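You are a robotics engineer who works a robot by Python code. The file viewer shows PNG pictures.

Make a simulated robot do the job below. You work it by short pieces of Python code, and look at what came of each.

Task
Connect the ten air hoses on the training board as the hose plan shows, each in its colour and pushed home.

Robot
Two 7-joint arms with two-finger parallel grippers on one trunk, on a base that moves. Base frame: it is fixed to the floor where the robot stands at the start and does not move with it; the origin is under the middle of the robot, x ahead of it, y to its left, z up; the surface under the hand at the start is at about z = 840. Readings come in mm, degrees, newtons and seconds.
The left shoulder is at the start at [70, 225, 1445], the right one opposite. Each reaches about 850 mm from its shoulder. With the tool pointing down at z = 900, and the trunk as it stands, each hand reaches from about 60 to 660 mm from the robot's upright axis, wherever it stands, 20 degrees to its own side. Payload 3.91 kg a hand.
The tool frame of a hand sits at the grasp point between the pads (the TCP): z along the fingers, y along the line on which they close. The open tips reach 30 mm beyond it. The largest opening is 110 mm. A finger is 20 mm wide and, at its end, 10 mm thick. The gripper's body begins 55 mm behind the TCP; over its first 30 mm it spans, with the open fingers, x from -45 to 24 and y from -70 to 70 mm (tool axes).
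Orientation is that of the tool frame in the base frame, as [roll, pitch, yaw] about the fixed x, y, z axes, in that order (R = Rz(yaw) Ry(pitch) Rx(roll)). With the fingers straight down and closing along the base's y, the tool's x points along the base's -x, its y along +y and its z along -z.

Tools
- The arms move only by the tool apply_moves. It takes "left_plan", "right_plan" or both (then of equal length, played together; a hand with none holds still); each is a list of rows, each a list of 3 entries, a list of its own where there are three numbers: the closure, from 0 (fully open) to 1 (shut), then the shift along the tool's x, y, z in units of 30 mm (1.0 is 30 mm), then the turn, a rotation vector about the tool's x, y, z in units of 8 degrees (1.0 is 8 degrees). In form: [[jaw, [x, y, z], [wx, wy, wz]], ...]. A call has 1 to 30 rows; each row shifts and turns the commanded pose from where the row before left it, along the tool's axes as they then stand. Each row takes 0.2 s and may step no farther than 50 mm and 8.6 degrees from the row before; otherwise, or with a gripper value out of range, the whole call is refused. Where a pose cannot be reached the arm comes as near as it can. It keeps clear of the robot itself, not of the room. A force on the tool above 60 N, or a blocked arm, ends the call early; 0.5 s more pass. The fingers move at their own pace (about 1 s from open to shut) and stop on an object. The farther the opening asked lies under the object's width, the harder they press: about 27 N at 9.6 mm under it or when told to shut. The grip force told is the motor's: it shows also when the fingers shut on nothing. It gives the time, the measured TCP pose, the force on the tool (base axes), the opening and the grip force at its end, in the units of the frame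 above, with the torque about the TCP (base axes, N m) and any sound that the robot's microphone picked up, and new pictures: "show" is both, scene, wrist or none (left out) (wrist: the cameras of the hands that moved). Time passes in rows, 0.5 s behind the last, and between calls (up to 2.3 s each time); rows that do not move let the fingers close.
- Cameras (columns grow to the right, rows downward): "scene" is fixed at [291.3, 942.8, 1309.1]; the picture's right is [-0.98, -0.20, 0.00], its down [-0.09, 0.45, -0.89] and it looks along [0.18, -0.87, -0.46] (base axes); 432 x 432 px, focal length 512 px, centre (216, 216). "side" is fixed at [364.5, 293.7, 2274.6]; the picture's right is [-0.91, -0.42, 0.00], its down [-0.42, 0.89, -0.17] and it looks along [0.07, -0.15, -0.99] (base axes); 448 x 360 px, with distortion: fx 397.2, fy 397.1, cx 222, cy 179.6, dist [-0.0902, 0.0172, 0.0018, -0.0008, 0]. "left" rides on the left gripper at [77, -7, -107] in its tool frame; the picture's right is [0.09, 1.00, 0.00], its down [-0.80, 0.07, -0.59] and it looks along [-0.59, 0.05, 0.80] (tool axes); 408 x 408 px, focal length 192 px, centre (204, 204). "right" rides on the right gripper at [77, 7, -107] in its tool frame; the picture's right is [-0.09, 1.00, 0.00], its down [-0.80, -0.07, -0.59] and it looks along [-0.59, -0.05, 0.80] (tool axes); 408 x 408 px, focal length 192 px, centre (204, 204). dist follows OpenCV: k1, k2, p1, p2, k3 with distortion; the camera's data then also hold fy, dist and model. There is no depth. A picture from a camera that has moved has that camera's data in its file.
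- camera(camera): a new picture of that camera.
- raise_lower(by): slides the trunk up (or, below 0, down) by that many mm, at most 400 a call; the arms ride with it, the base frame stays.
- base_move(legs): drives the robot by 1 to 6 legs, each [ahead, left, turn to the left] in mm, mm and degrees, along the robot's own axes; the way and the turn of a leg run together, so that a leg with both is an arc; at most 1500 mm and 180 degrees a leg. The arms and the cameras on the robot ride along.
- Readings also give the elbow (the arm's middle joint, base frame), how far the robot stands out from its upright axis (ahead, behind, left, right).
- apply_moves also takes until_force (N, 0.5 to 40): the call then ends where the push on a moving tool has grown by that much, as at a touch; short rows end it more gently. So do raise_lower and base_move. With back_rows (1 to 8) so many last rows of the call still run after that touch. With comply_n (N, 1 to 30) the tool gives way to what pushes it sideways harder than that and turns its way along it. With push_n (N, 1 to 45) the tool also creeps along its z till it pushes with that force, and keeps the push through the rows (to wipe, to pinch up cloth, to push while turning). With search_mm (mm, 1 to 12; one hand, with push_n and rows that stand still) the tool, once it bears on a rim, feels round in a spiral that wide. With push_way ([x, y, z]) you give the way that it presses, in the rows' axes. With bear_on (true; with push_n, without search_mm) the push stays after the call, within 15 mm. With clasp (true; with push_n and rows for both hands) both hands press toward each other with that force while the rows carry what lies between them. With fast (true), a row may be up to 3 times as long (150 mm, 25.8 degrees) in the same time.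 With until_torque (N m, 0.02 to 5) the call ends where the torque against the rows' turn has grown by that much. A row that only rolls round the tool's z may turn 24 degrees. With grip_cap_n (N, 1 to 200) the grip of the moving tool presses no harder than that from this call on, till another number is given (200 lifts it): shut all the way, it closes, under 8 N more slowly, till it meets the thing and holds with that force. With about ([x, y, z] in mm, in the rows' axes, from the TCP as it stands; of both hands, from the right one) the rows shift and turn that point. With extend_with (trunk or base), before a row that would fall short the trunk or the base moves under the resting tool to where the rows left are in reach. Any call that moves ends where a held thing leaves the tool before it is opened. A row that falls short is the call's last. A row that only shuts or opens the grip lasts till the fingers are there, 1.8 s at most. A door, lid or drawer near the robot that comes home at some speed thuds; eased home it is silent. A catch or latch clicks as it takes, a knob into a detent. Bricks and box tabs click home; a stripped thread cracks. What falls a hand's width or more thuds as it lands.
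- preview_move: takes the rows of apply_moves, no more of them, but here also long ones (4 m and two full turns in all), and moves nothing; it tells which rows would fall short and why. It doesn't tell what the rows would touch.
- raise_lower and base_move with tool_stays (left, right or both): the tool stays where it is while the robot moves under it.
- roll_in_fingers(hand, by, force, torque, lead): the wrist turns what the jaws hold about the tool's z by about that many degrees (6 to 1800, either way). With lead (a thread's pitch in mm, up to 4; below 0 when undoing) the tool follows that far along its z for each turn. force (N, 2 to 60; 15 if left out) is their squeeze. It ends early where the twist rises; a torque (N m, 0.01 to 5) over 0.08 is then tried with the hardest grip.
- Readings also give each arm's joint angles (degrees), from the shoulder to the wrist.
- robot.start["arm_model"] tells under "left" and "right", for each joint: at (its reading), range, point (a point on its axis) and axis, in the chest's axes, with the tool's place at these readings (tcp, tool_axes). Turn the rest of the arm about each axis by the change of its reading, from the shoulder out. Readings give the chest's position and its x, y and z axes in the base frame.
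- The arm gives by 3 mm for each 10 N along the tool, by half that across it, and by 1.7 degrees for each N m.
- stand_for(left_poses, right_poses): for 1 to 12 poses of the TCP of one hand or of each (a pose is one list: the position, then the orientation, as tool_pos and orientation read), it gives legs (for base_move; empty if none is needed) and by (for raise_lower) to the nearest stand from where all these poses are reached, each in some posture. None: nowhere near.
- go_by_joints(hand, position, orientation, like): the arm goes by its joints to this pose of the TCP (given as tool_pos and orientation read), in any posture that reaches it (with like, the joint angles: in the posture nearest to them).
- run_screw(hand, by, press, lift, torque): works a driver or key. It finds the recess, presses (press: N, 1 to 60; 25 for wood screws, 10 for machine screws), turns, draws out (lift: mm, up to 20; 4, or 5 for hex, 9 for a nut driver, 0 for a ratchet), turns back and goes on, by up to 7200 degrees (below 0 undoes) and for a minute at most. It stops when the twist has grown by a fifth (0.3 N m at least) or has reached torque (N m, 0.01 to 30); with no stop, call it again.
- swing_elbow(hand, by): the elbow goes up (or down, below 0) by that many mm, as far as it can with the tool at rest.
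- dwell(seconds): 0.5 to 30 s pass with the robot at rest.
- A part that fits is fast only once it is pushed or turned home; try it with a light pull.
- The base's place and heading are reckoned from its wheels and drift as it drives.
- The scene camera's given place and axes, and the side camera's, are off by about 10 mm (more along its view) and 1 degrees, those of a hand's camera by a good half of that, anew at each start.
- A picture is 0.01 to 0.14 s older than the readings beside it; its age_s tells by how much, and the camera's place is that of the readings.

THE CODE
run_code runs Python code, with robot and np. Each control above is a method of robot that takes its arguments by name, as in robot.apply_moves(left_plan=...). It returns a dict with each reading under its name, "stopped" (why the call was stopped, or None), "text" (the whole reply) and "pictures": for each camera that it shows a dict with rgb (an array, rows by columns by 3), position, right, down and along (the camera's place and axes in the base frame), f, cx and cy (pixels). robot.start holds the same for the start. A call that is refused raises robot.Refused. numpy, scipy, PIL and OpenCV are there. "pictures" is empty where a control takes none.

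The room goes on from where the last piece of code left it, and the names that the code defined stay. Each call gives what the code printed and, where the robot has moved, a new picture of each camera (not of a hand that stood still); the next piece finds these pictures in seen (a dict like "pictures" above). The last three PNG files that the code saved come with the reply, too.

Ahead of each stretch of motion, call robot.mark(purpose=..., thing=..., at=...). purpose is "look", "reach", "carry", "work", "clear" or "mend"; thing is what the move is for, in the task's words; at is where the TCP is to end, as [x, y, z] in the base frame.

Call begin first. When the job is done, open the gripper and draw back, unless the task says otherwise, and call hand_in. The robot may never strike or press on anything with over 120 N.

Request:
begin()

```text
The code runs in /workdir/runs/start0.
t: 0.0
left_tool_pos: [612.1, 183.7, 1098.8]
left_orientation: [179.9, -0.1, -180.0]
left_force: [0.4, 0.2, -0.3]
left_ft_torque: [-0.02, 0.03, 0.0]
left_gripper_width: 109.9
left_gripper_force: 0.1
left_joint angles: [39.0, -6.7, 12.1, 65.0, -46.2, -107.8, 39.5]
left_elbow: [271.5, 192.9, 1225.6]
right_tool_pos: [272.1, -142.3, 1059.0]
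right_orientation: [180.0, -0.2, -180.0]
right_force: [-0.6, 0.8, 0.3]
right_ft_torque: [0.01, 0.02, 0.0]
right_gripper_width: 110.2
right_gripper_force: 0.0
right_joint angles: [-30.8, 5.8, -15.1, 135.7, -11.5, -104.7, 27.0]
right_elbow: [-66.7, -246.9, 1181.3]
trunk travel left (down, up): [-940.0, 0.0]
robot x, y, heading: [4.1, -6.6, -0.0]
stands out: [665.0, 265.0, 287.0, 311.0]
chest position: [4.3, -0.8, 1444.1]
chest axes: [[1.0, 0.0, -0.003], [0.0, 1.0, 0.0], [0.003, 0.0, 1.0]]
at 0 s; pictures: scene, right, left, side
```

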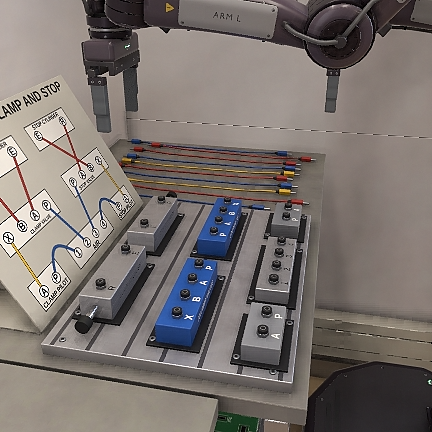

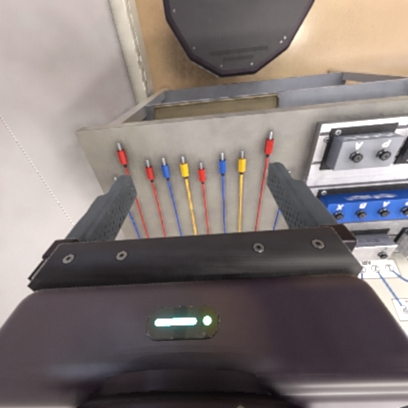

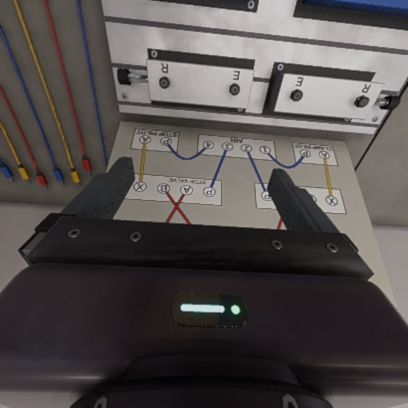

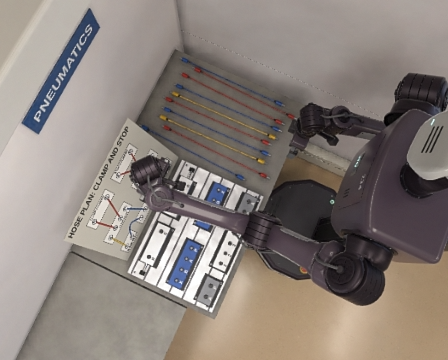

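```python
from PIL import Image
import cv2, json
print(robot.start.keys())
for k,v in robot.start.items():
    if k not in ('pictures','text'): print(k, v)
P=robot.start['pictures']
for k,p in P.items():
    print(k,{a:(b if a!='rgb' else b.shape) for a,b in p.items()})
def up(p,name,s=3,box=None):
    im=Image.fromarray(p['rgb'] if isinstance(p,dict) else p)
    if box: im=im.crop(box)
    im=im.resize((int(im.width*s),int(im.height*s)),Image.LANCZOS); im.save(name)
up(P['scene'],'a.png',3); up(P['side'],'b.png',3); up(P['left'],'c.png',3)
```

```text
dict_keys(['stopped', 'text', 't', 'left_tool_pos', 'left_orientation', 'left_force', 'left_ft_torque', 'left_gripper_width', 'left_gripper_force', 'left_joint angles', 'left_elbow', 'right_tool_pos', 'right_orientation', 'right_force', 'right_ft_torque', 'right_gripper_width', 'right_gripper_force', 'right_joint angles', 'right_elbow', 'trunk travel left (down, up)', 'robot x, y, heading', 'stands out', 'chest position', 'chest axes', 'pictures', 'arm_model'])
stopped None
t 0.0
left_tool_pos [612.1, 183.7, 1098.8]
left_orientation [179.9, -0.1, -180.0]
left_force [0.4, 0.2, -0.3]
left_ft_torque [-0.02, 0.03, 0.0]
left_gripper_width 109.9
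left_gripper_force 0.1
left_joint angles [39.0, -6.7, 12.1, 65.0, -46.2, -107.8, 39.5]
left_elbow [271.5, 192.9, 1225.6]
right_tool_pos [272.1, -142.3, 1059.0]
right_orientation [180.0, -0.2, -180.0]
right_force [-0.6, 0.8, 0.3]
right_ft_torque [0.01, 0.02, 0.0]
right_gripper_width 110.2
right_gripper_force 0.0
right_joint angles [-30.8, 5.8, -15.1, 135.7, -11.5, -104.7, 27.0]
right_elbow [-66.7, -246.9, 1181.3]
trunk travel left (down, up) [-940.0, 0.0]
robot x, y, heading [4.1, -6.6, -0.0]
stands out [665.0, 265.0, 287.0, 311.0]
chest position [4.3, -0.8, 1444.1]
chest axes [[1.0, 0.0, -0.003], [0.0, 1.0, 0.0], [0.003, 0.0, 1.0]]
arm_model {'left': {'at': [39.04, -6.74, 12.11, 64.96, -46.24, -107.83, 39.48], 'range': [[-66.0, 170.0], [-23.0, 147.0], [-147.0, 147.0], [2.0, 144.0], [-84.0, 84.0], [-115.0, 115.0], [-172.0, 172.0]], 'point': [[65.6, 155.0, 0.4], [65.6, 225.0, 0.4], [122.1, 214.5, -68.9], [269.4, 194.0, -218.5], [549.6, 229.7, -175.6], [604.6, 184.3, -152.4], [604.9, 184.3, -207.4]], 'axis': [[0.0, -1.0, 0.0], [0.7748, 0.0, 0.6322], [-0.6278, 0.1175, 0.7695], [0.09, -0.971, 0.2216], [-0.2415, 0.1946, 0.9507], [-0.6357, -0.772, -0.0035], [-0.0054, -0.0001, 1.0]], 'slides': [False, False, False, False, False, False, False], 'tcp': [605.6, 184.3, -342.4], 'tool_axes': [[-1.0, -0.0002, -0.0054], [-0.0002, 1.0, 0.0001], [0.0054, 0.0001, -1.0]]}, 'right': {'at': [-30.81, 5.79, -15.14, 135.72, -11.47, -104.71, 27.03], 'range': [[-66.0, 170.0], [-23.0, 147.0], [-147.0, 147.0], [2.0, 144.0], [-84.0, 84.0], [-115.0, 115.0], [-172.0, 172.0]], 'point': [[65.6, -155.0, 0.4], [65.6, -225.0, 0.4], [20.0, -234.0, -76.6], [-70.1, -250.1, -266.7], [200.5, -175.5, -213.8], [265.0, -142.5, -194.4], [265.3, -142.5, -249.4]], 'axis': [[0.0, -1.0, 0.0], [-0.8604, 0.0, 0.5097], [-0.5071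, -0.101, -0.856], [0.2743, -0.9604, -0.0492], [0.2309, 0.1155, -0.9661], [0.4544, -0.8908, 0.0022], [0.005, 0.0001, -1.0]], 'slides': [False, False, False, False, False, False, False], 'tcp': [266.0, -142.5, -384.4], 'tool_axes': [[-1.0, 0.0, -0.005], [0.0, 1.0, 0.0001], [0.005, 0.0001, -1.0]]}}
scene {'position': array([ 291.3,  942.8, 1309.1]), 'right': array([-0.9791, -0.2032,  0.    ]), 'down': array([-0.0931,  0.4487, -0.8888]), 'along': array([ 0.1806, -0.8703, -0.4582]), 'f': 512.1, 'cx': 216.0, 'cy': 216.0, 'age_s': 0.04, 'rgb': (432, 432, 3)}
right {'position': array([ 194.9, -135.5, 1166. ]), 'right': array([8.720e-02, 9.962e-01, 7.000e-04]), 'down': array([ 0.8014, -0.0706,  0.5939]), 'along': array([ 0.5917, -0.0513, -0.8046]), 'f': 191.8, 'cx': 204.0, 'cy': 204.0, 'age_s': 0.019, 'rgb': (408, 408, 3)}
left {'position': array([ 534.2,  178.2, 1205. ]), 'right': array([-8.720e-02,  9.962e-01,  7.000e-04]), 'down': array([0.8015, 0.0696, 0.594 ]), 'along': array([ 0.5917,  0.0523, -0.8045]), 'f': 191.8, 'cx': 204.0, 'cy': 204.0, 'age_s': 0.024, 'rgb': (408, 408, 3)}
side {'position': array([ 364.5,  293.7, 2274.6]), 'right': array([-0.9069, -0.4215,  0.    ]), 'down': array([-0.4153,  0.8936, -0.1701]), 'along': array([ 0.0717, -0.1542, -0.9854]), 'f': 397.2, 'cx': 222.0, 'cy': 179.6, 'fy': 397.1, 'dist': array([-0.0902,  0.0172,  0.0018, -0.0008,  0.    ]), 'model': 'radial', 'age_s': 0.017, 'rgb': (360, 448, 3)}
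at 0 s; pictures: a.png, b.png, c.png
```

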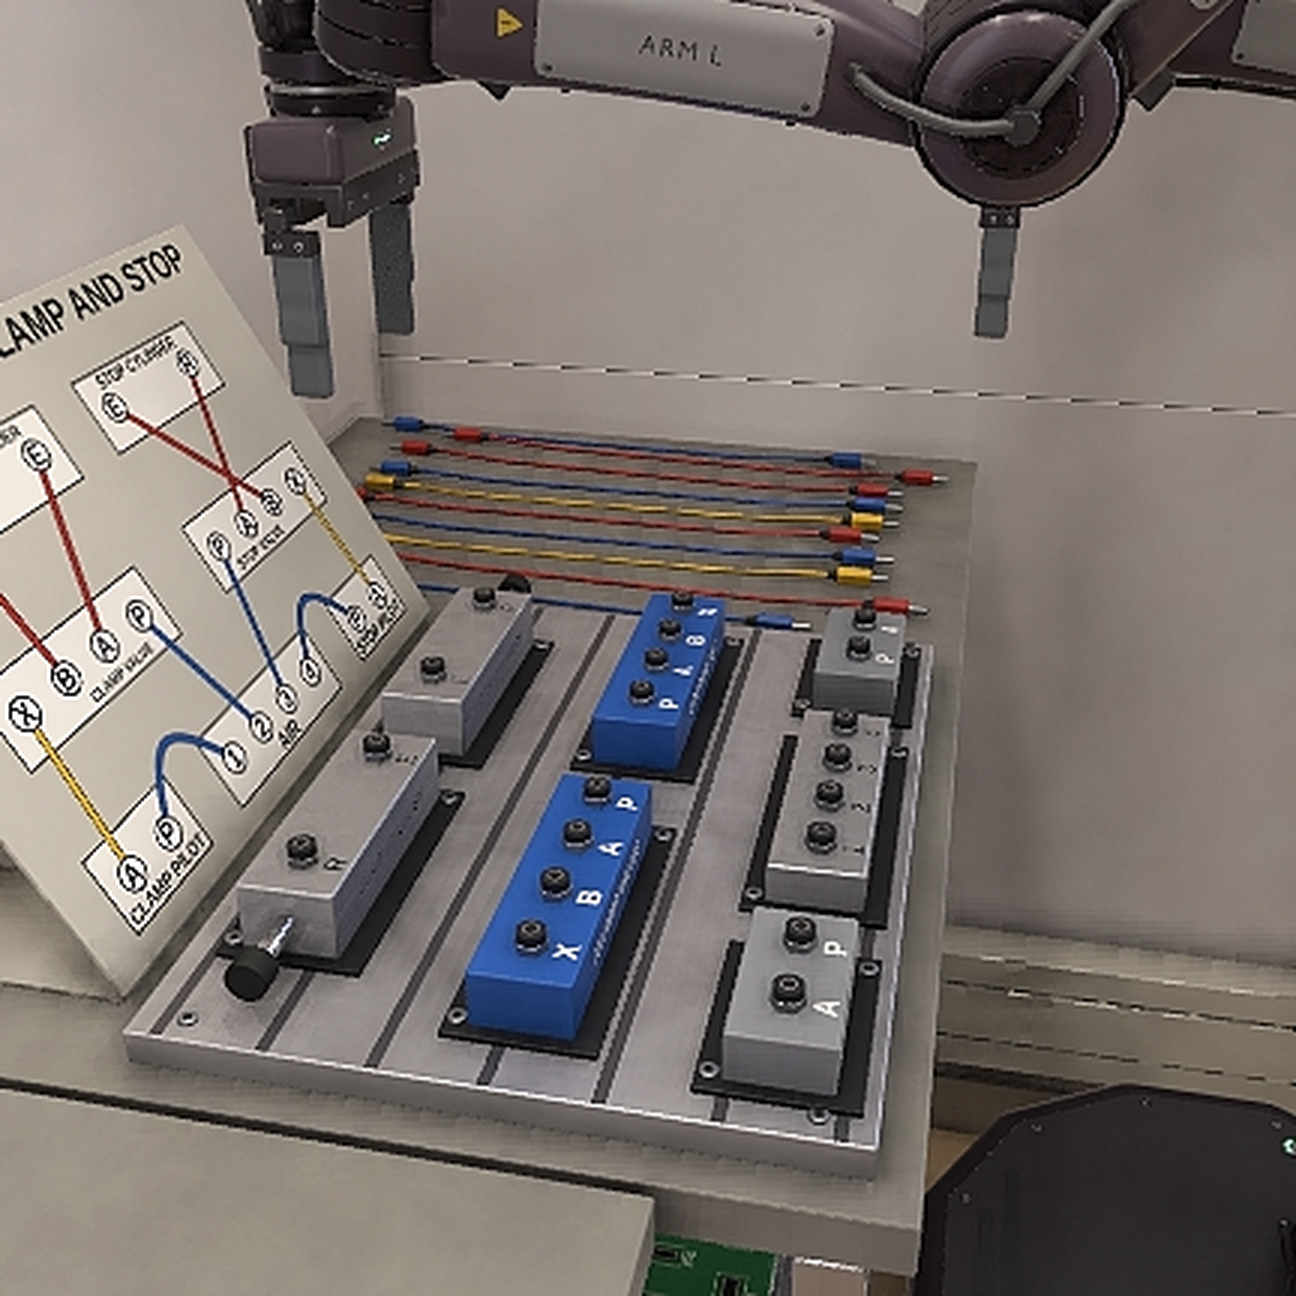

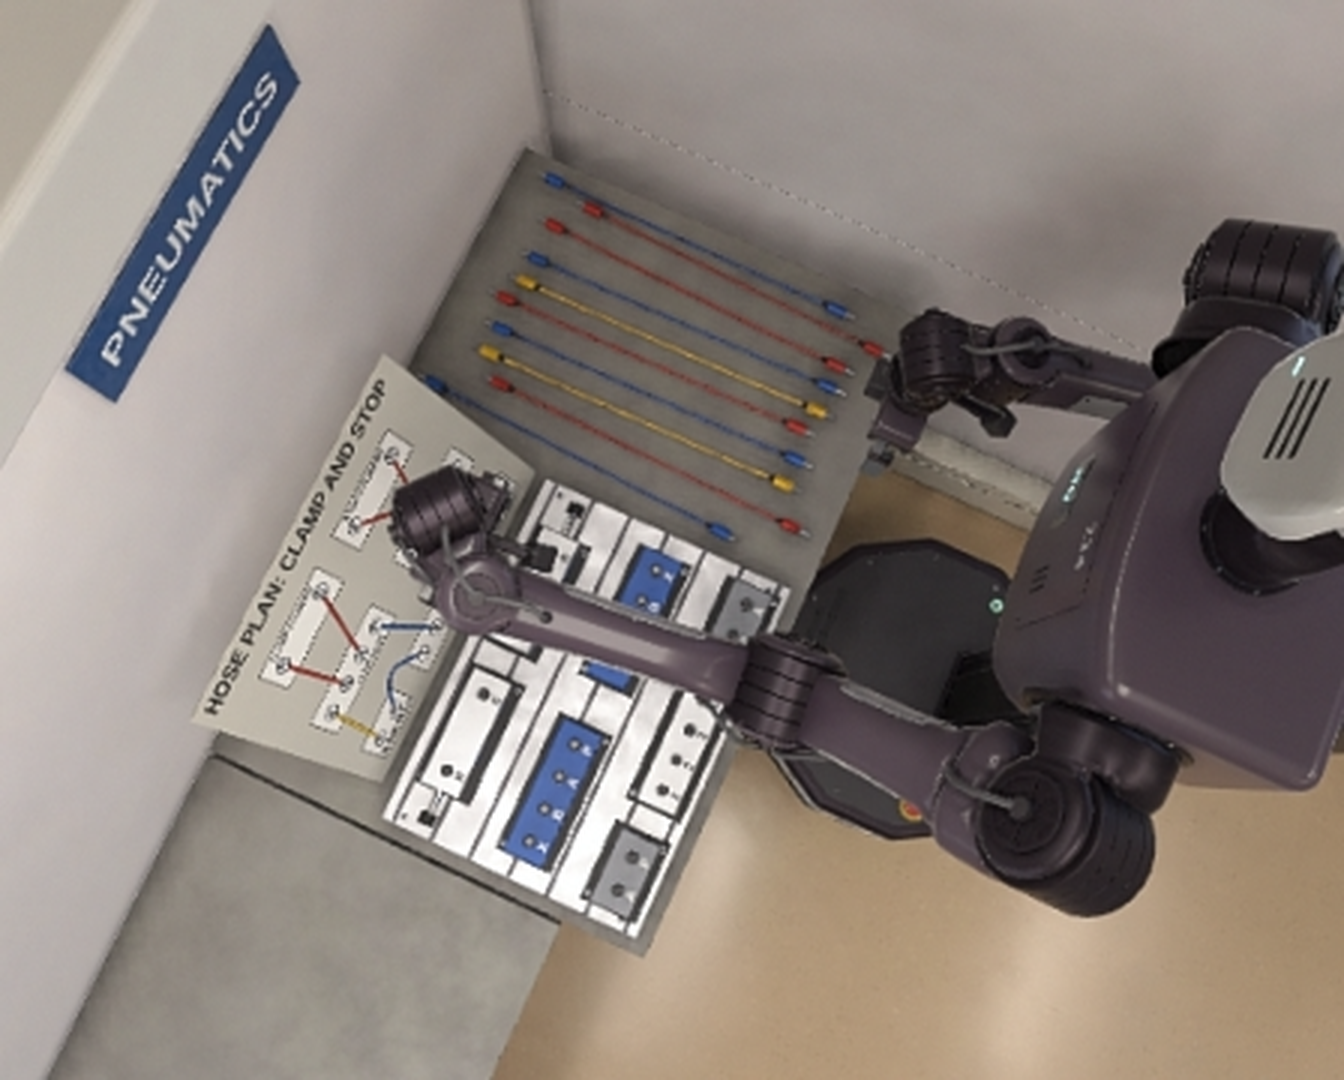

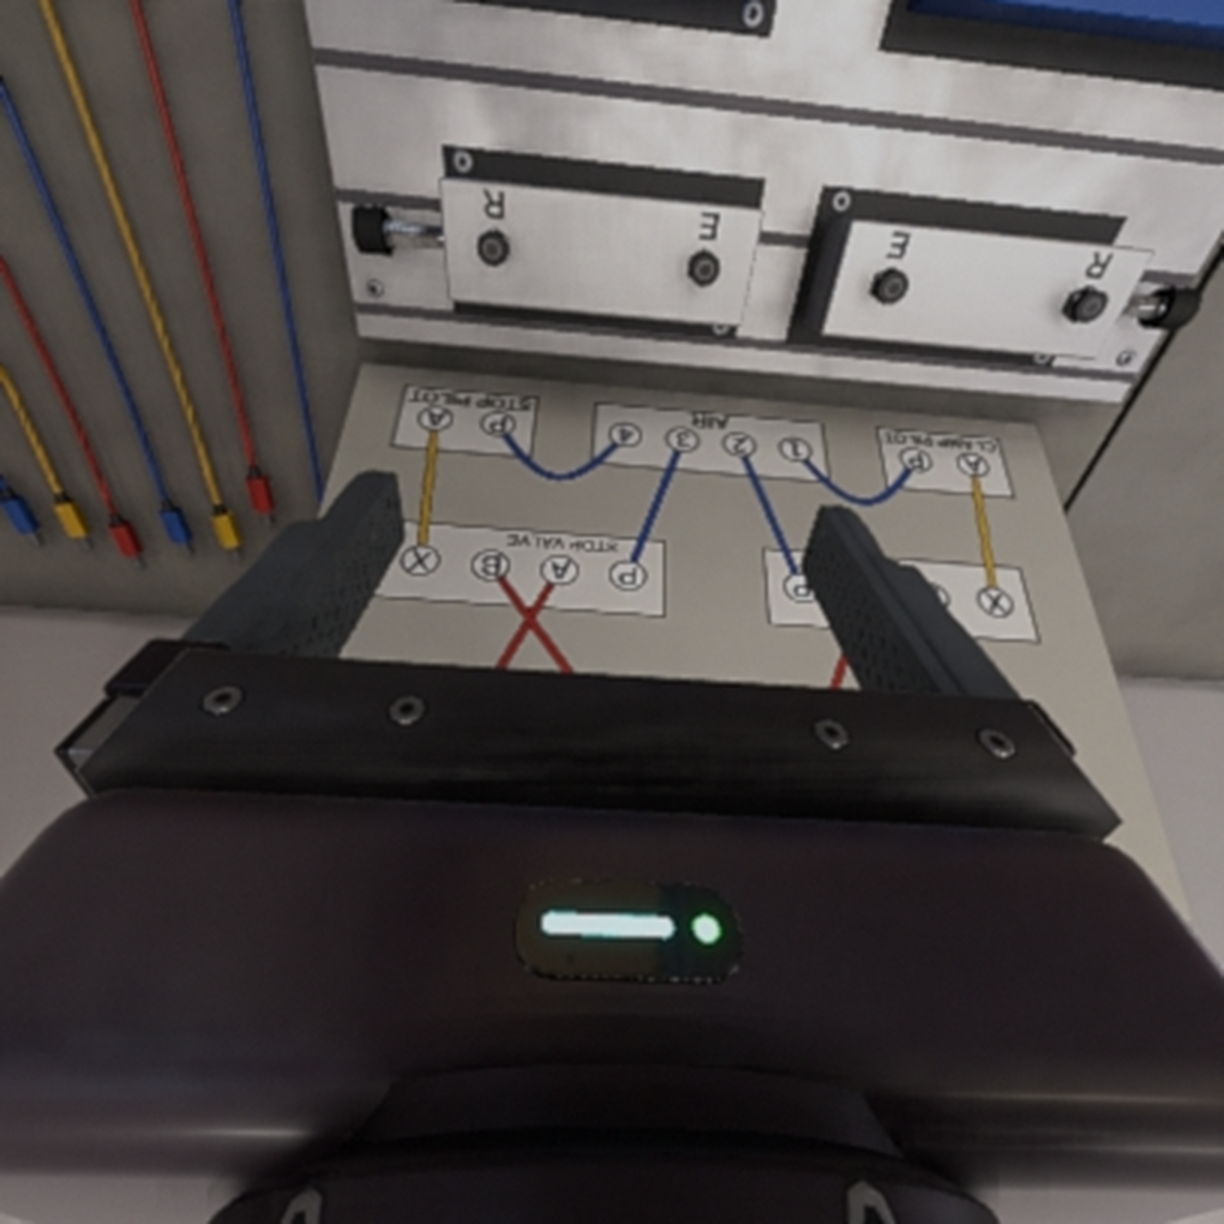

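```python
def avg(cam,n=6):
    ims=[];p=None
    for i in range(n):
        r=robot.camera(camera=cam)
        p=r['pictures'][cam]; ims.append(p['rgb'].astype(np.float32))
    q=dict(p); q['rgb']=np.clip(np.mean(ims,0)+.5,0,255).astype(np.uint8); q['sd']=np.std(ims,0).mean()
    return q
A0={c:avg(c) for c in ['scene','side','left','right']}
print({c:A0[c]['sd'] for c in A0})
r=robot.camera(camera='left'); print(r['text'])
up(A0['right'],'a.png',4,(60,90,408,330))
up(A0['scene'],'b.png',6,(110,125,330,235))
up(A0['side'],'c.png',7,(130,40,310,190))
```

```text
{'scene': np.float32(0.67910063), 'side': np.float32(0.6691614), 'left': np.float32(1.8961439), 'right': np.float32(5.1715026)}
taken
at 0 s; pictures: a.png, b.png, c.png
```

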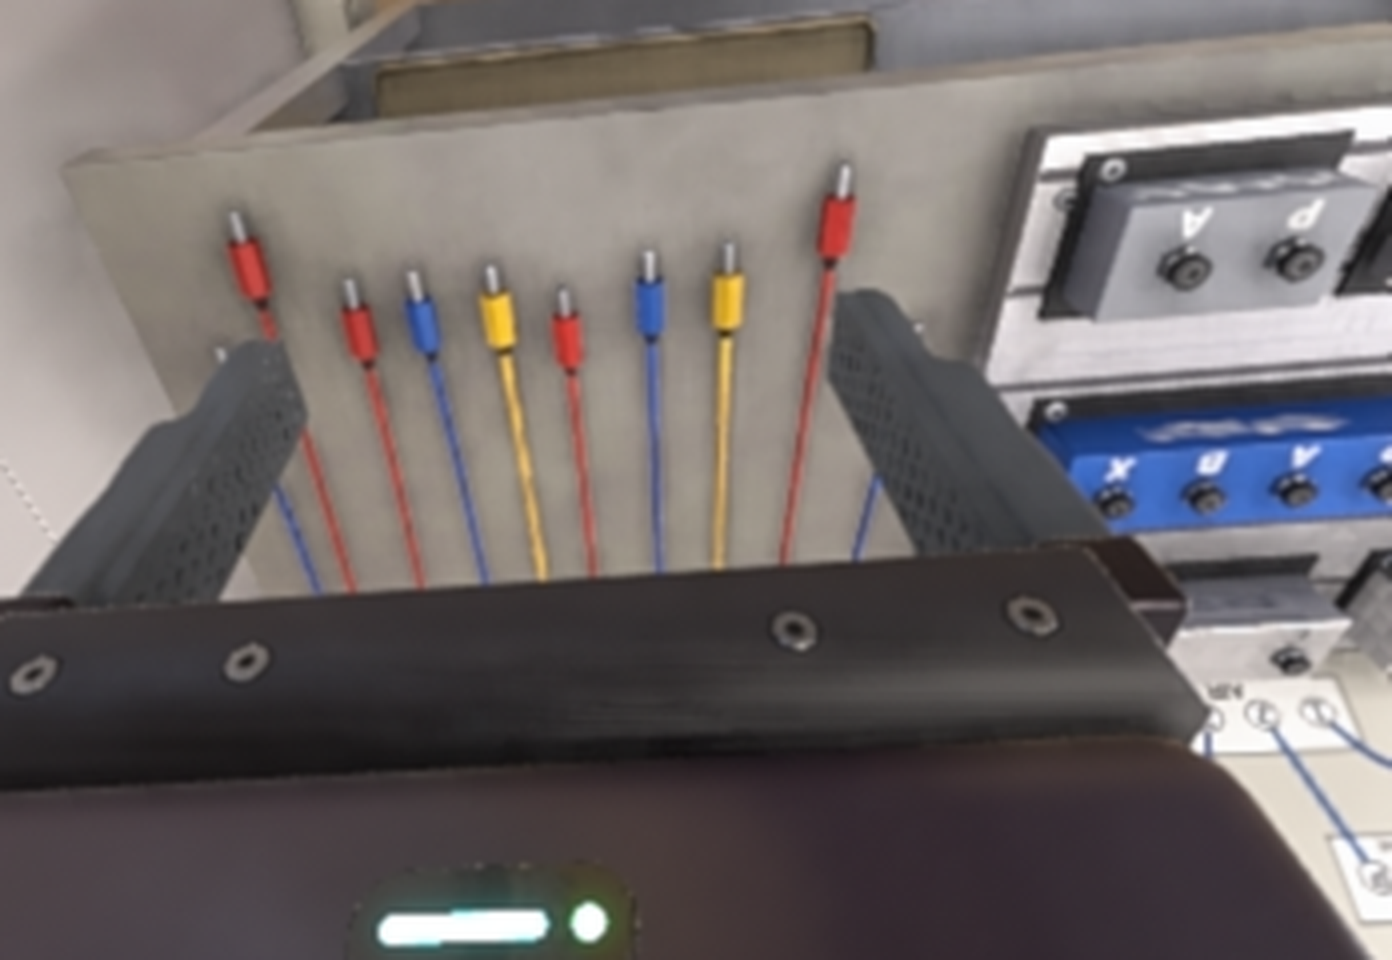

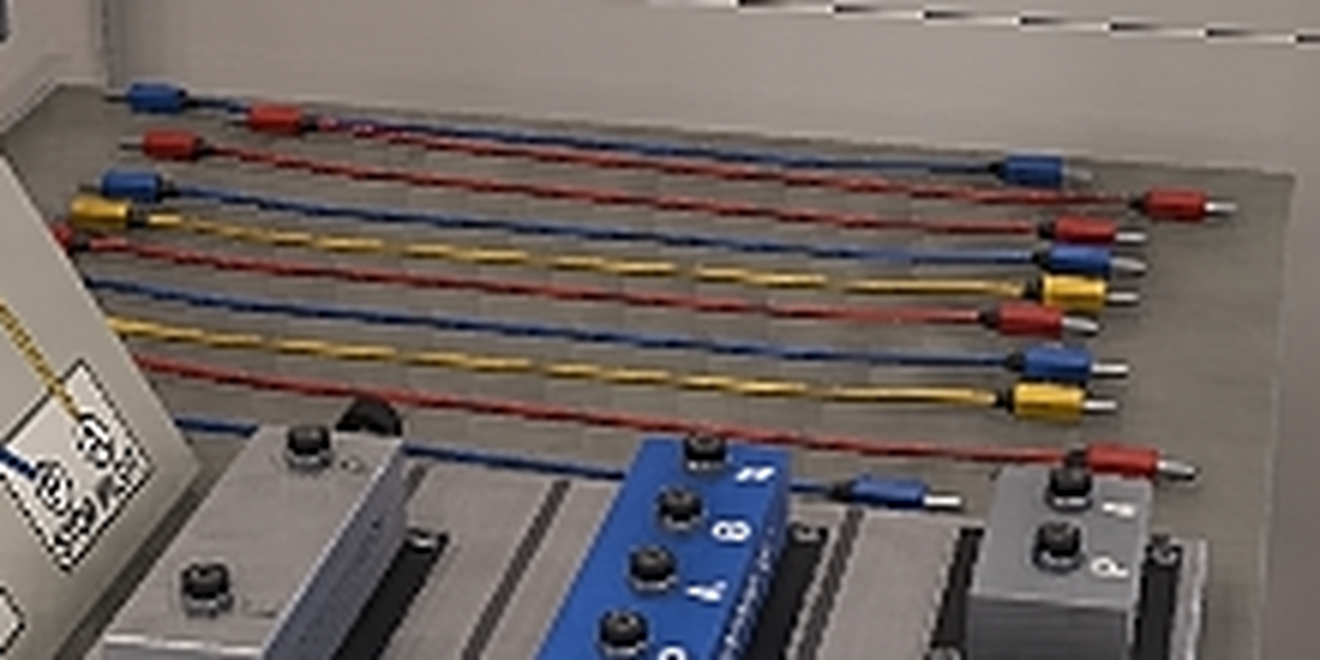

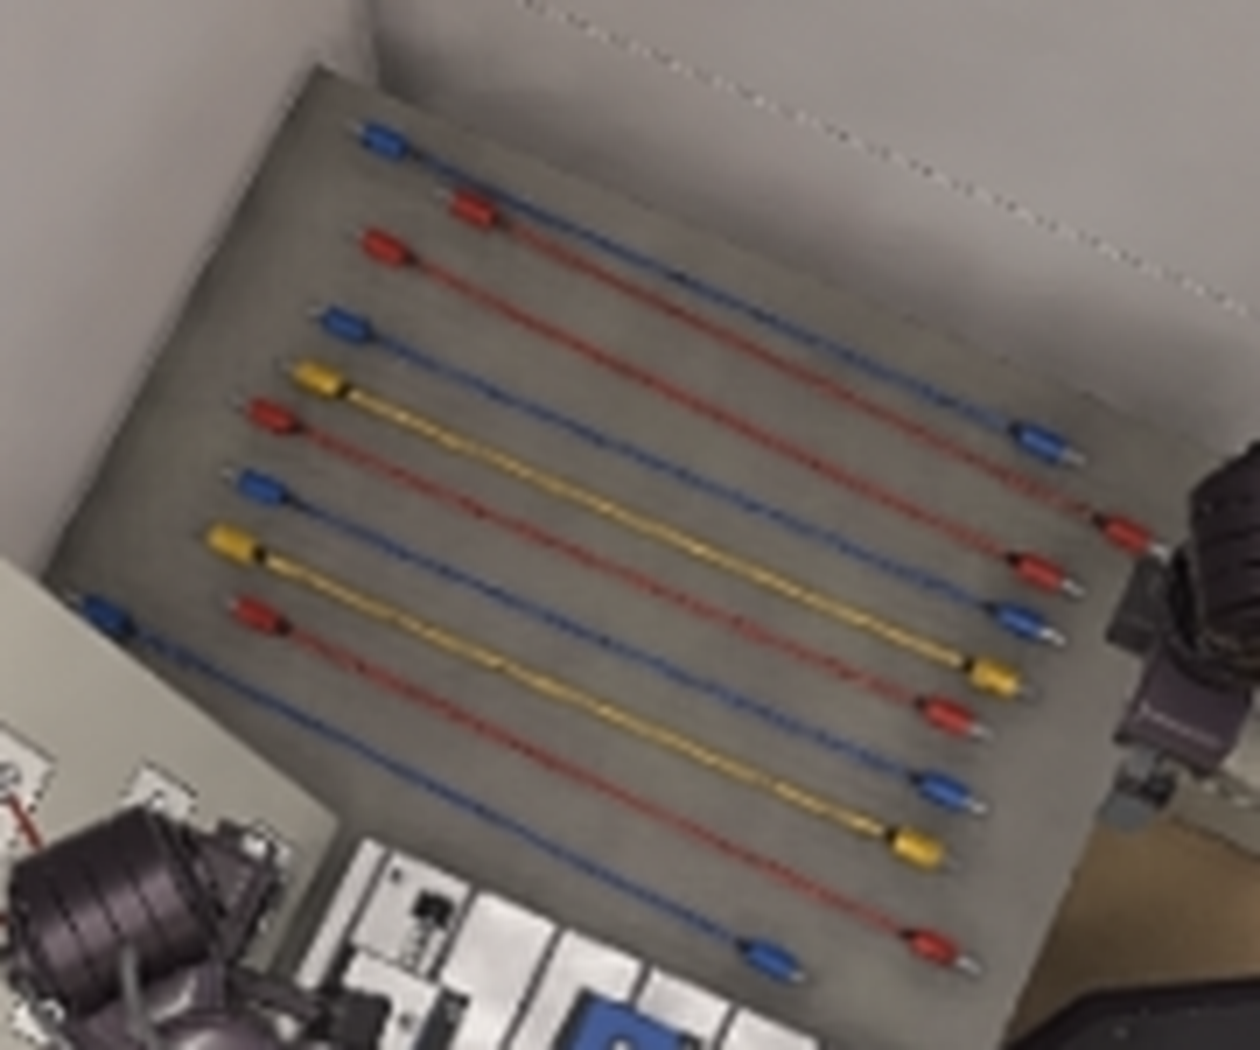

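```python
from PIL import ImageDraw
def upg(p,name,s,box,step=10,marks=None):
    im=Image.fromarray(p['rgb'] if isinstance(p,dict) else p).crop(box)
    im=im.resize((int(im.width*s),int(im.height*s)),Image.BICUBIC)
    d=ImageDraw.Draw(im)
    if step:
      for u in range((box[0]//step+1)*step,box[2],step):
        x=(u-box[0])*s; d.line([(x,0),(x,8)],fill=(0,255,0)); d.text((x+2,8),str(u),fill=(0,255,0))
      for v in range((box[1]//step+1)*step,box[3],step):
        y=(v-box[1])*s; d.line([(0,y),(8,y)],fill=(0,255,0)); d.text((10,y-5),str(v),fill=(0,255,0))
    if marks is not None:
        for m in marks:
            x=(m[0]-box[0])*s;y=(m[1]-box[1])*s
            c=m[2] if len(m)>2 else (255,0,255)
            d.line([(x-4,y),(x+4,y)],fill=c); d.line([(x,y-4),(x,y+4)],fill=c)
    im.save(name)
upg(A0['scene'],'a.png',6,(70,180,320,380))
upg(A0['side'],'b.png',8,(120,150,280,320))
upg(A0['side'],'c.png',8,(55,110,185,270))
```

```text
at 0 s; pictures: a.png, b.png, c.png
```

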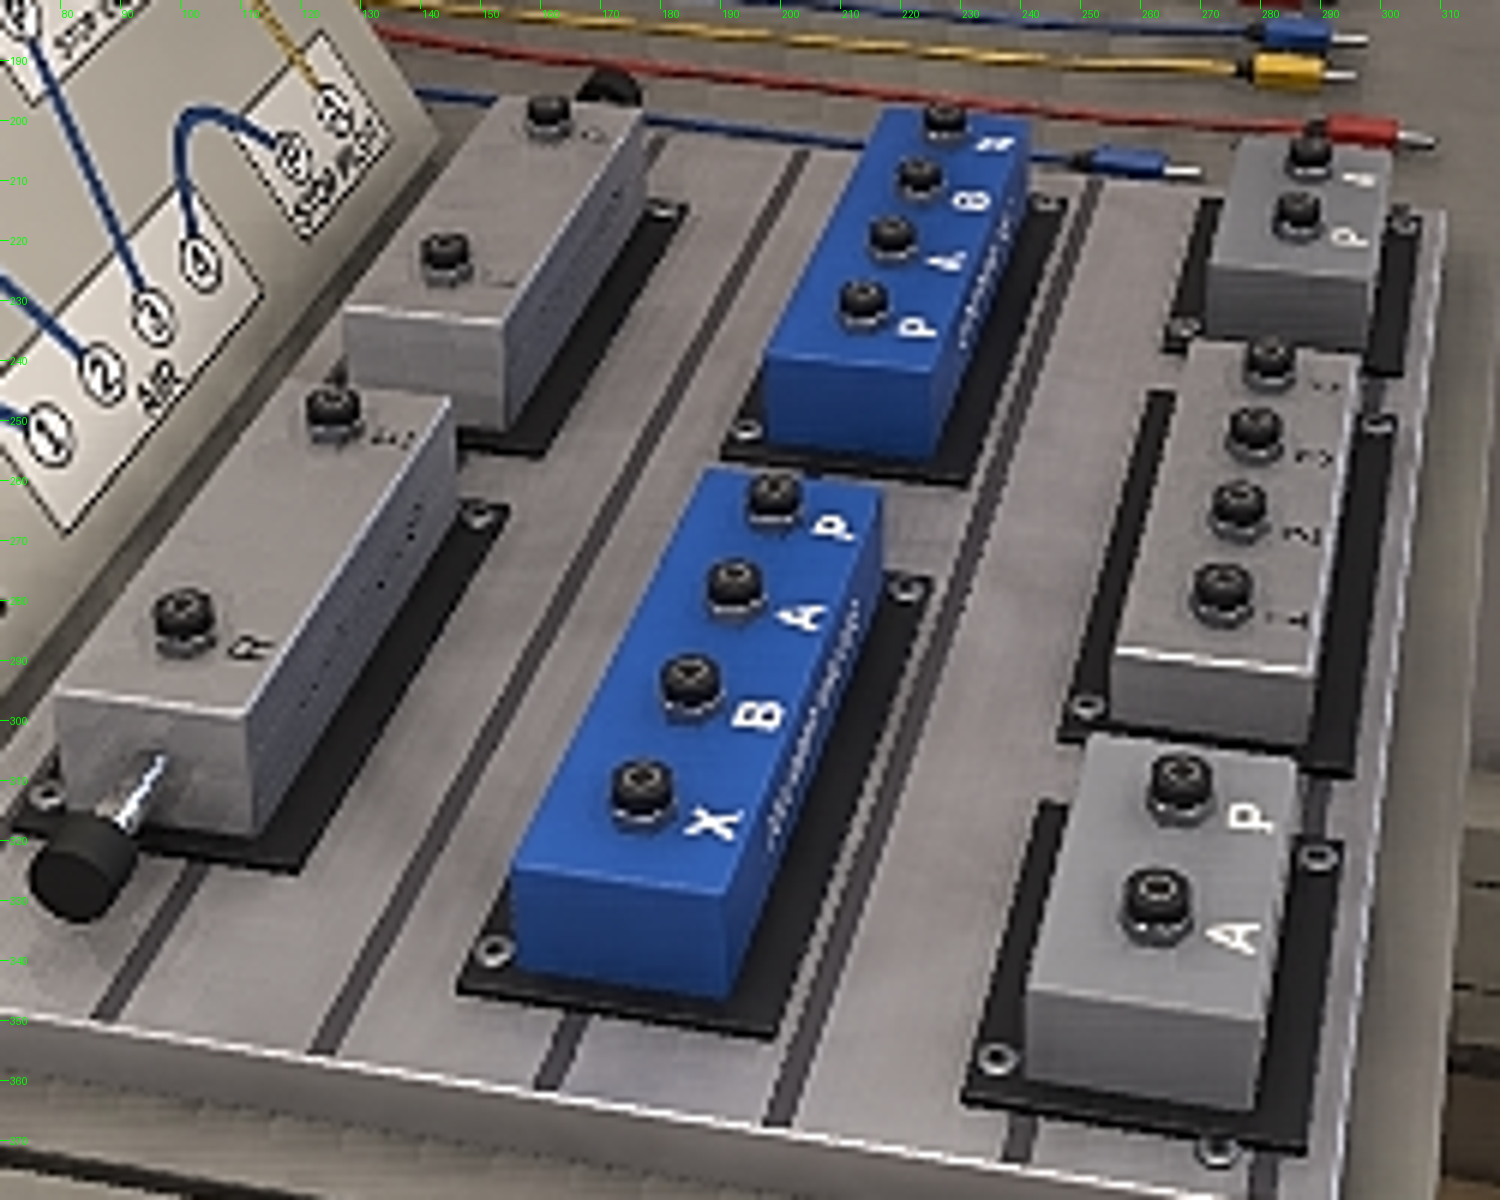

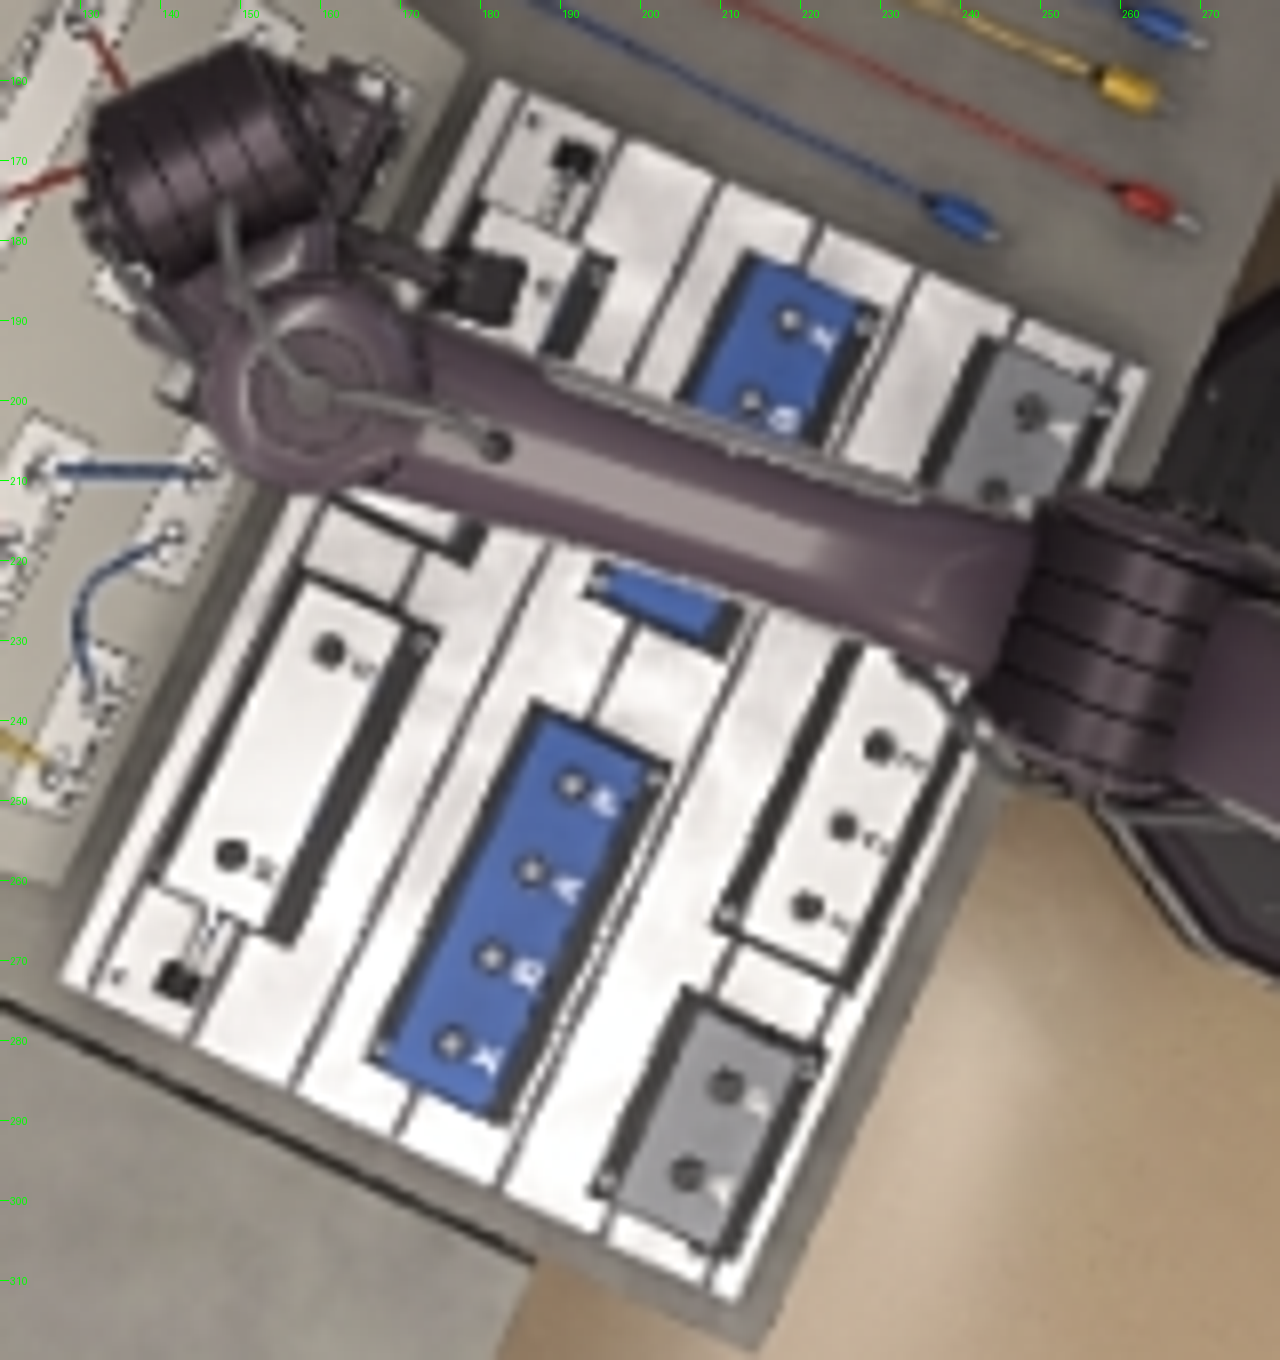

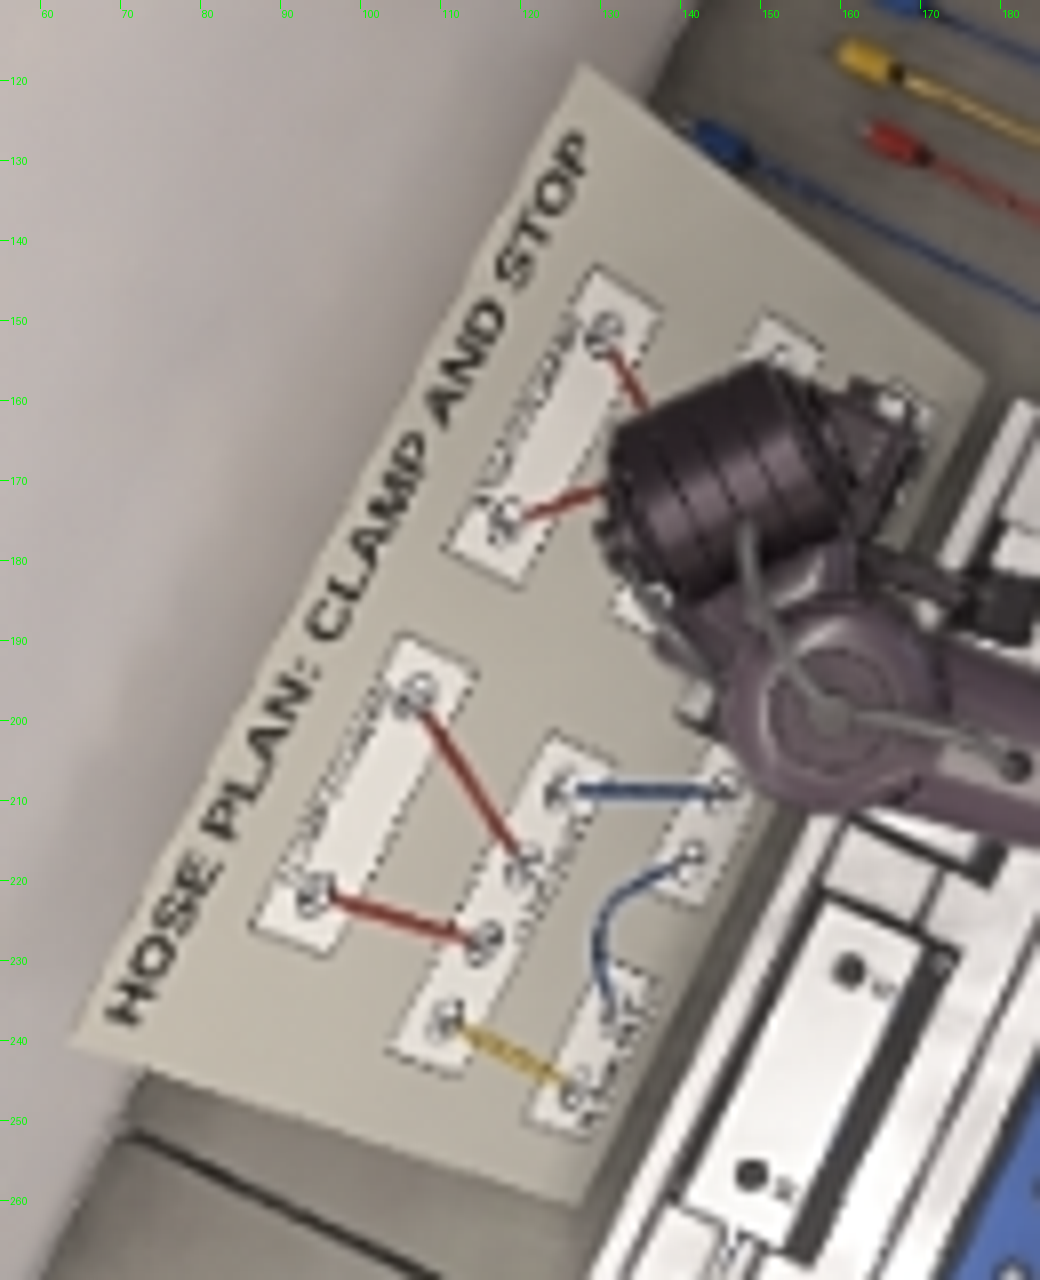

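```python
from scipy.spatial.transform import Rotation as Rot
from scipy.optimize import least_squares
np.set_printoptions(precision=2,suppress=True,linewidth=160)
def camR(p): 
    M=np.array([p['right'],p['down'],p['along']]).T
    u,s,vt=np.linalg.svd(M); return u@vt
def proj(p,X):
    X=np.atleast_2d(X).astype(float); c=(X-p['position'])@camR(p)
    x=c[:,0]/c[:,2]; y=c[:,1]/c[:,2]
    if 'dist' in p:
        k1,k2,p1,p2,k3=p['dist']; r2=x*x+y*y; f=1+k1*r2+k2*r2**2+k3*r2**3
        x,y=x*f+2*p1*x*y+p2*(r2+2*x*x), y*f+p1*(r2+2*y*y)+2*p2*x*y
    return np.stack([p['cx']+p['f']*x,p['cy']+p.get('fy',p['f'])*y],1)
def ray(p,uv):
    x=(uv[0]-p['cx'])/p['f']; y=(uv[1]-p['cy'])/p.get('fy',p['f'])
    if 'dist' in p:
        K=np.eye(3); x,y=cv2.undistortPoints(np.array([[[x,y]]]),K,np.array(p['dist']))[0,0]
    d=camR(p)@np.array([x,y,1.]); return d/np.linalg.norm(d)
def onz(p,uv,z):
    d=ray(p,uv); return p['position']+d*(z-p['position'][2])/d[2]
def tri(obs):
    A=np.zeros((3,3));b=np.zeros(3)
    for p,uv in obs:
        d=ray(p,uv);M=np.eye(3)-np.outer(d,d);A+=M;b+=M@p['position']
    return np.linalg.solve(A,b)
def cv(d,s,o): return {k:np.array(v)/s+np.array(o) for k,v in d.items()}
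OB={}
OB['scene']=cv(dict(CC_R=(184,603),CC_E=(333,398),SC_E=(446,243),SC_R=(548,103),CV_X=(642,777),CV_B=(690,668),CV_A=(734,573),CV_P=(774,484),SV_P=(863,290),SV_A=(892,227),SV_B=(919,169),SV_X=(944,113),CP_A=(1157,886),CP_P=(1181,769),A1=(1223,578),A2=(1239,493),A3=(1255,420),A4=(1271,349),SP_P=(1298,204),SP_A=(1310,147)),6,(70,180))
OB['side']=cv(dict(CC_R=(231,855),CC_E=(329,651),CV_X=(451,1043),CV_B=(491,957),CV_A=(532,871),CV_P=(572,785),SV_B=(751,402),SV_X=(790,319),CP_A=(687,1173),CP_P=(726,1085),A1=(806,907),A2=(843,827),A3=(879,746),SP_P=(996,491),SP_A=(1030,411)),8,(120,150))
OB['left']=cv(dict(SC_R=(493,248),SC_E=(704,268),CC_E=(890,286),CC_R=(1088,304)),3,(0,0))
OB['right']=cv(dict(SP_A=(1190,271),SP_P=(1303,261),SV_X=(1117,504),SV_B=(1209,498),SV_A=(1301,492),SC_E=(1294,662)),4,(60,90))
# plugs : hose 0 nearest to the board ... 9 nearest the wall; n near end, f far end (sleeve centres)
OB['side'].update(cv({'n0':(770,959),'n1':(932,947),'n2':(917,848),'n3':(943,790),'n4':(947,716),'n5':(995,677),'n6':(1020,621),'n7':(1040,572),'n8':(1127,534),'n9':(1040,441),
 'f0':(103,611),'f1':(256,614),'f2':(231,541),'f3':(260,486),'f4':(270,415),'f5':(317,378),'f6':(343,324),'f7':(383,246),'f8':(473,208),'f9':(383,140)},7,(130,40)))
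OB['scene'].update(cv({'n0':(890,494),'n1':(1123,462),'n2':(1048,401),'n3':(1057,363),'n4':(1031,320),'n5':(1074,293),'n6':(1081,262),'n7':(1085,232),'n8':(1176,205),'n9':(1033,171),'f5':(100,214),'f6':(132,186),'f7':(171,146),'f8':(275,120),'f9':(155,99)},6,(110,125)))
OB['right'].update(cv({'n1':(837,227),'n2':(728,302),'n3':(650,309),'n4':(567,341),'n5':(497,320),'n6':(422,324),'n7':(359,335),'n8':(249,268)},4,(60,90)))
OB['left'].update(cv({'f1':(259,494),'f2':(225,531),'f3':(174,525),'f4':(124,538),'f5':(70,519),'f6':(19,516)},3,(0,0)))
names=sorted(set(k for c in OB for k in OB[c]))
for k in names:
    o=[(A0[c],OB[c][k]) for c in OB if k in OB[c]]
    if len(o)>1:
        X=tri(o); print(k,X,[ (proj(p,X)[0]-uv).round(1) for p,uv in o])
```

```text
A1 [340.1  341.64 905.99] [array([-4.7, -0.3]), array([1.8, 0.7])]
A2 [340.04 304.71 906.39] [array([-4.5, -0.3]), array([1.8, 0.7])]
A3 [340.06 267.31 905.05] [array([-4.5, -0.3]), array([1.9, 0.7])]
CC_E [566.03 317.86 909.08] [array([-3.1,  2.3]), array([ 4.5, -2.1]), array([6.2, 6.6])]
CC_R [565.76 412.91 908.59] [array([-3.5,  3.9]), array([ 4.6, -2.1]), array([5.7, 7. ])]
CP_A [339.93 461.54 911.97] [array([-4.7, -0.3]), array([1.6, 0.6])]
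CP_P [340.11 422.17 911.18] [array([-4.7, -0.3]), array([1.7, 0.6])]
CV_A [450.09 375.44 914.72] [array([-5.6, -0.4]), array([2.2, 0.5])]
CV_B [450.16 414.67 915.77] [array([-5.9, -0.4]), array([2.3, 0.5])]
CV_P [450.19 336.03 914.36] [array([-5.4, -0.4]), array([2.2, 0.6])]
CV_X [450.05 453.61 915.68] [array([-6.2, -0.4]), array([2.3, 0.5])]
SC_E [561.65 220.5  903.97] [array([1.7, 1.9]), array([-1.6,  1.4]), array([1.5, 1.5])]
SC_R [561.28 129.01 908.95] [array([ 0.8, -0. ]), array([0.4, 1.2])]
SP_A [338.15  97.4  891.15] [array([-3.4,  4.8]), array([ 3.7, -1.6]), array([5.9, 3.9])]
SP_P [337.66 137.07 892.01] [array([-3.1,  4.8]), array([ 3.4, -1.3]), array([5.3, 4.2])]
SV_A [444.31 171.95 898.26] [array([1.3, 1.1]), array([-0.1,  1.6])]
SV_B [451.24 145.59 895.95] [array([-4.1,  4.8]), array([ 3.5, -1.7]), array([5.2, 3.1])]
SV_X [451.36 104.67 895.41] [array([-4. ,  4.6]), array([ 3.5, -1.9]), array([5.2, 3. ])]
f1 [722.27 -24.18 866.82] [array([ 3.8, -0.4]), array([5.4, 6.3])]
f2 [753.62 -56.17 863.  ] [array([ 3.8, -0.5]), array([5.5, 5.7])]
f3 [752.5  -89.27 863.38] [array([ 3.9, -0.2]), array([5.5, 6.1])]
f4 [ 765.65 -127.08  863.25] [array([ 3.8, -0.1]), array([5.4, 5.9])]
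f5 [ 749.93 -158.31  859.92] [array([-3.2, -1.1]), array([4.6, 0. ]), array([5.4, 3.5])]
f6 [ 750.01 -191.67  859.89] [array([-3.7, -1.2]), array([4.7, 0.2]), array([5.1, 3.3])]
f7 [ 754.06 -238.59  859.04] [array([-5.3, -0.6]), array([3.5, 0.6])]
f8 [ 719.67 -278.91  859.15] [array([-4.9, -0.5]), array([3.3, 0.7])]
f9 [ 781.6  -295.16  859.22] [array([-5.1, -0.6]), array([3.5, 0.6])]
n0 [403.26  35.06 859.09] [array([-4.6, -0.3]), array([2.4, 0.8])]
n1 [327.47 -22.67 841.63] [array([-3.6,  3.8]), array([ 4.3, -2.1]), array([5.9, 3. ])]
n2 [357.15 -68.49 842.46] [array([-3.4,  3.3]), array([ 4.1, -2.4]), array([5.9, 2.2])]
n3 [ 357.02 -103.71  842.81] [array([-3.3,  2.9]), array([ 4.2, -2.5]), array([6.2, 2. ])]
n4 [ 370.38 -142.57  843.12] [array([-3.3,  2.7]), array([ 4.5, -2.5]), array([6.5, 2.1])]
n5 [ 355.92 -173.1   844.04] [array([-3. ,  2.2]), array([ 4.5, -2.6]), array([7., 2.])]
n6 [ 355.46 -207.5   844.12] [array([-2.8,  1.9]), array([ 4.7, -2.5]), array([7.4, 2.2])]
n7 [ 356.39 -236.24  846.99] [array([-2.8,  1.4]), array([ 4.7, -2.5]), array([7.8, 1.8])]
n8 [ 321.05 -274.72  848.31] [array([-2.4,  0.9]), array([ 4.9, -2.1]), array([9. , 2.8])]
n9 [ 386.79 -284.71  857.45] [array([-4.4, -0.2]), array([2.7, 1. ])]
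at 0 s; pictures: none, as the robot has not moved
```

```python
upg(A0['scene'],'a.png',8,(70,40,160,140))
upg(A0['scene'],'b.png',8,(300,50,370,125))
im1=Image.open('a.png');im2=Image.open('b.png');W=Image.new('RGB',(im1.width+im2.width,800));W.paste(im1,(0,0));W.paste(im2,(im1.width,0));W.save('a.png')
upg(A0['left'],'b.png',4,(0,120,408,300))
upg(A0['right'],'c.png',4,(0,120,408,300))
# mount predictions of the finger tips
for h in ['left','right']:
    T=np.array(robot.start[h+'_tool_pos']);R=Rot.from_euler('xyz',robot.start[h+'_orientation'],degrees=True).as_matrix()
    print(h,R.T@(A0[h]['position']-T), (R.T@camR(A0[h])).T.round(4))
    for s in (-1,1):
        pts=np.array([[x,s*y,30] for x in(-10,10) for y in (55,65)])
        print(s,proj(A0[h],T+pts@R.T).round(1).tolist(), proj(A0['scene'],T+pts@R.T).round(1).tolist())
```

```text
left [  78.09   -5.31 -106.07] [[ 0.09  1.    0.  ]
 [-0.8   0.07 -0.6 ]
 [-0.59  0.05  0.8 ]]
-1 [[135.2, 187.1], [123.0, 186.2], [132.0, 164.9], [118.7, 163.8]] [[123.6, 109.7], [125.7, 108.1], [134.7, 110.3], [136.7, 108.8]]
1 [[265.2, 196.7], [276.6, 197.6], [272.2, 176.1], [284.4, 177.1]] [[97.7, 128.9], [95.0, 130.8], [110.0, 129.7], [107.5, 131.6]]
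right [  77.57    6.8  -106.73] [[-0.09  1.   -0.  ]
 [-0.8  -0.07 -0.6 ]
 [-0.59 -0.05  0.8 ]]
-1 [[141.1, 195.6], [129.8, 196.4], [134.1, 174.9], [121.9, 175.9]] [[326.2, 96.2], [326.3, 95.1], [335.5, 96.7], [335.5, 95.6]]
1 [[270.8, 186.0], [283.1, 185.0], [274.0, 163.7], [287.2, 162.6]] [[325.3, 109.7], [325.2, 111.1], [335.5, 110.3], [335.5, 111.6]]
at 0 s; pictures: a.png, b.png, c.png
```

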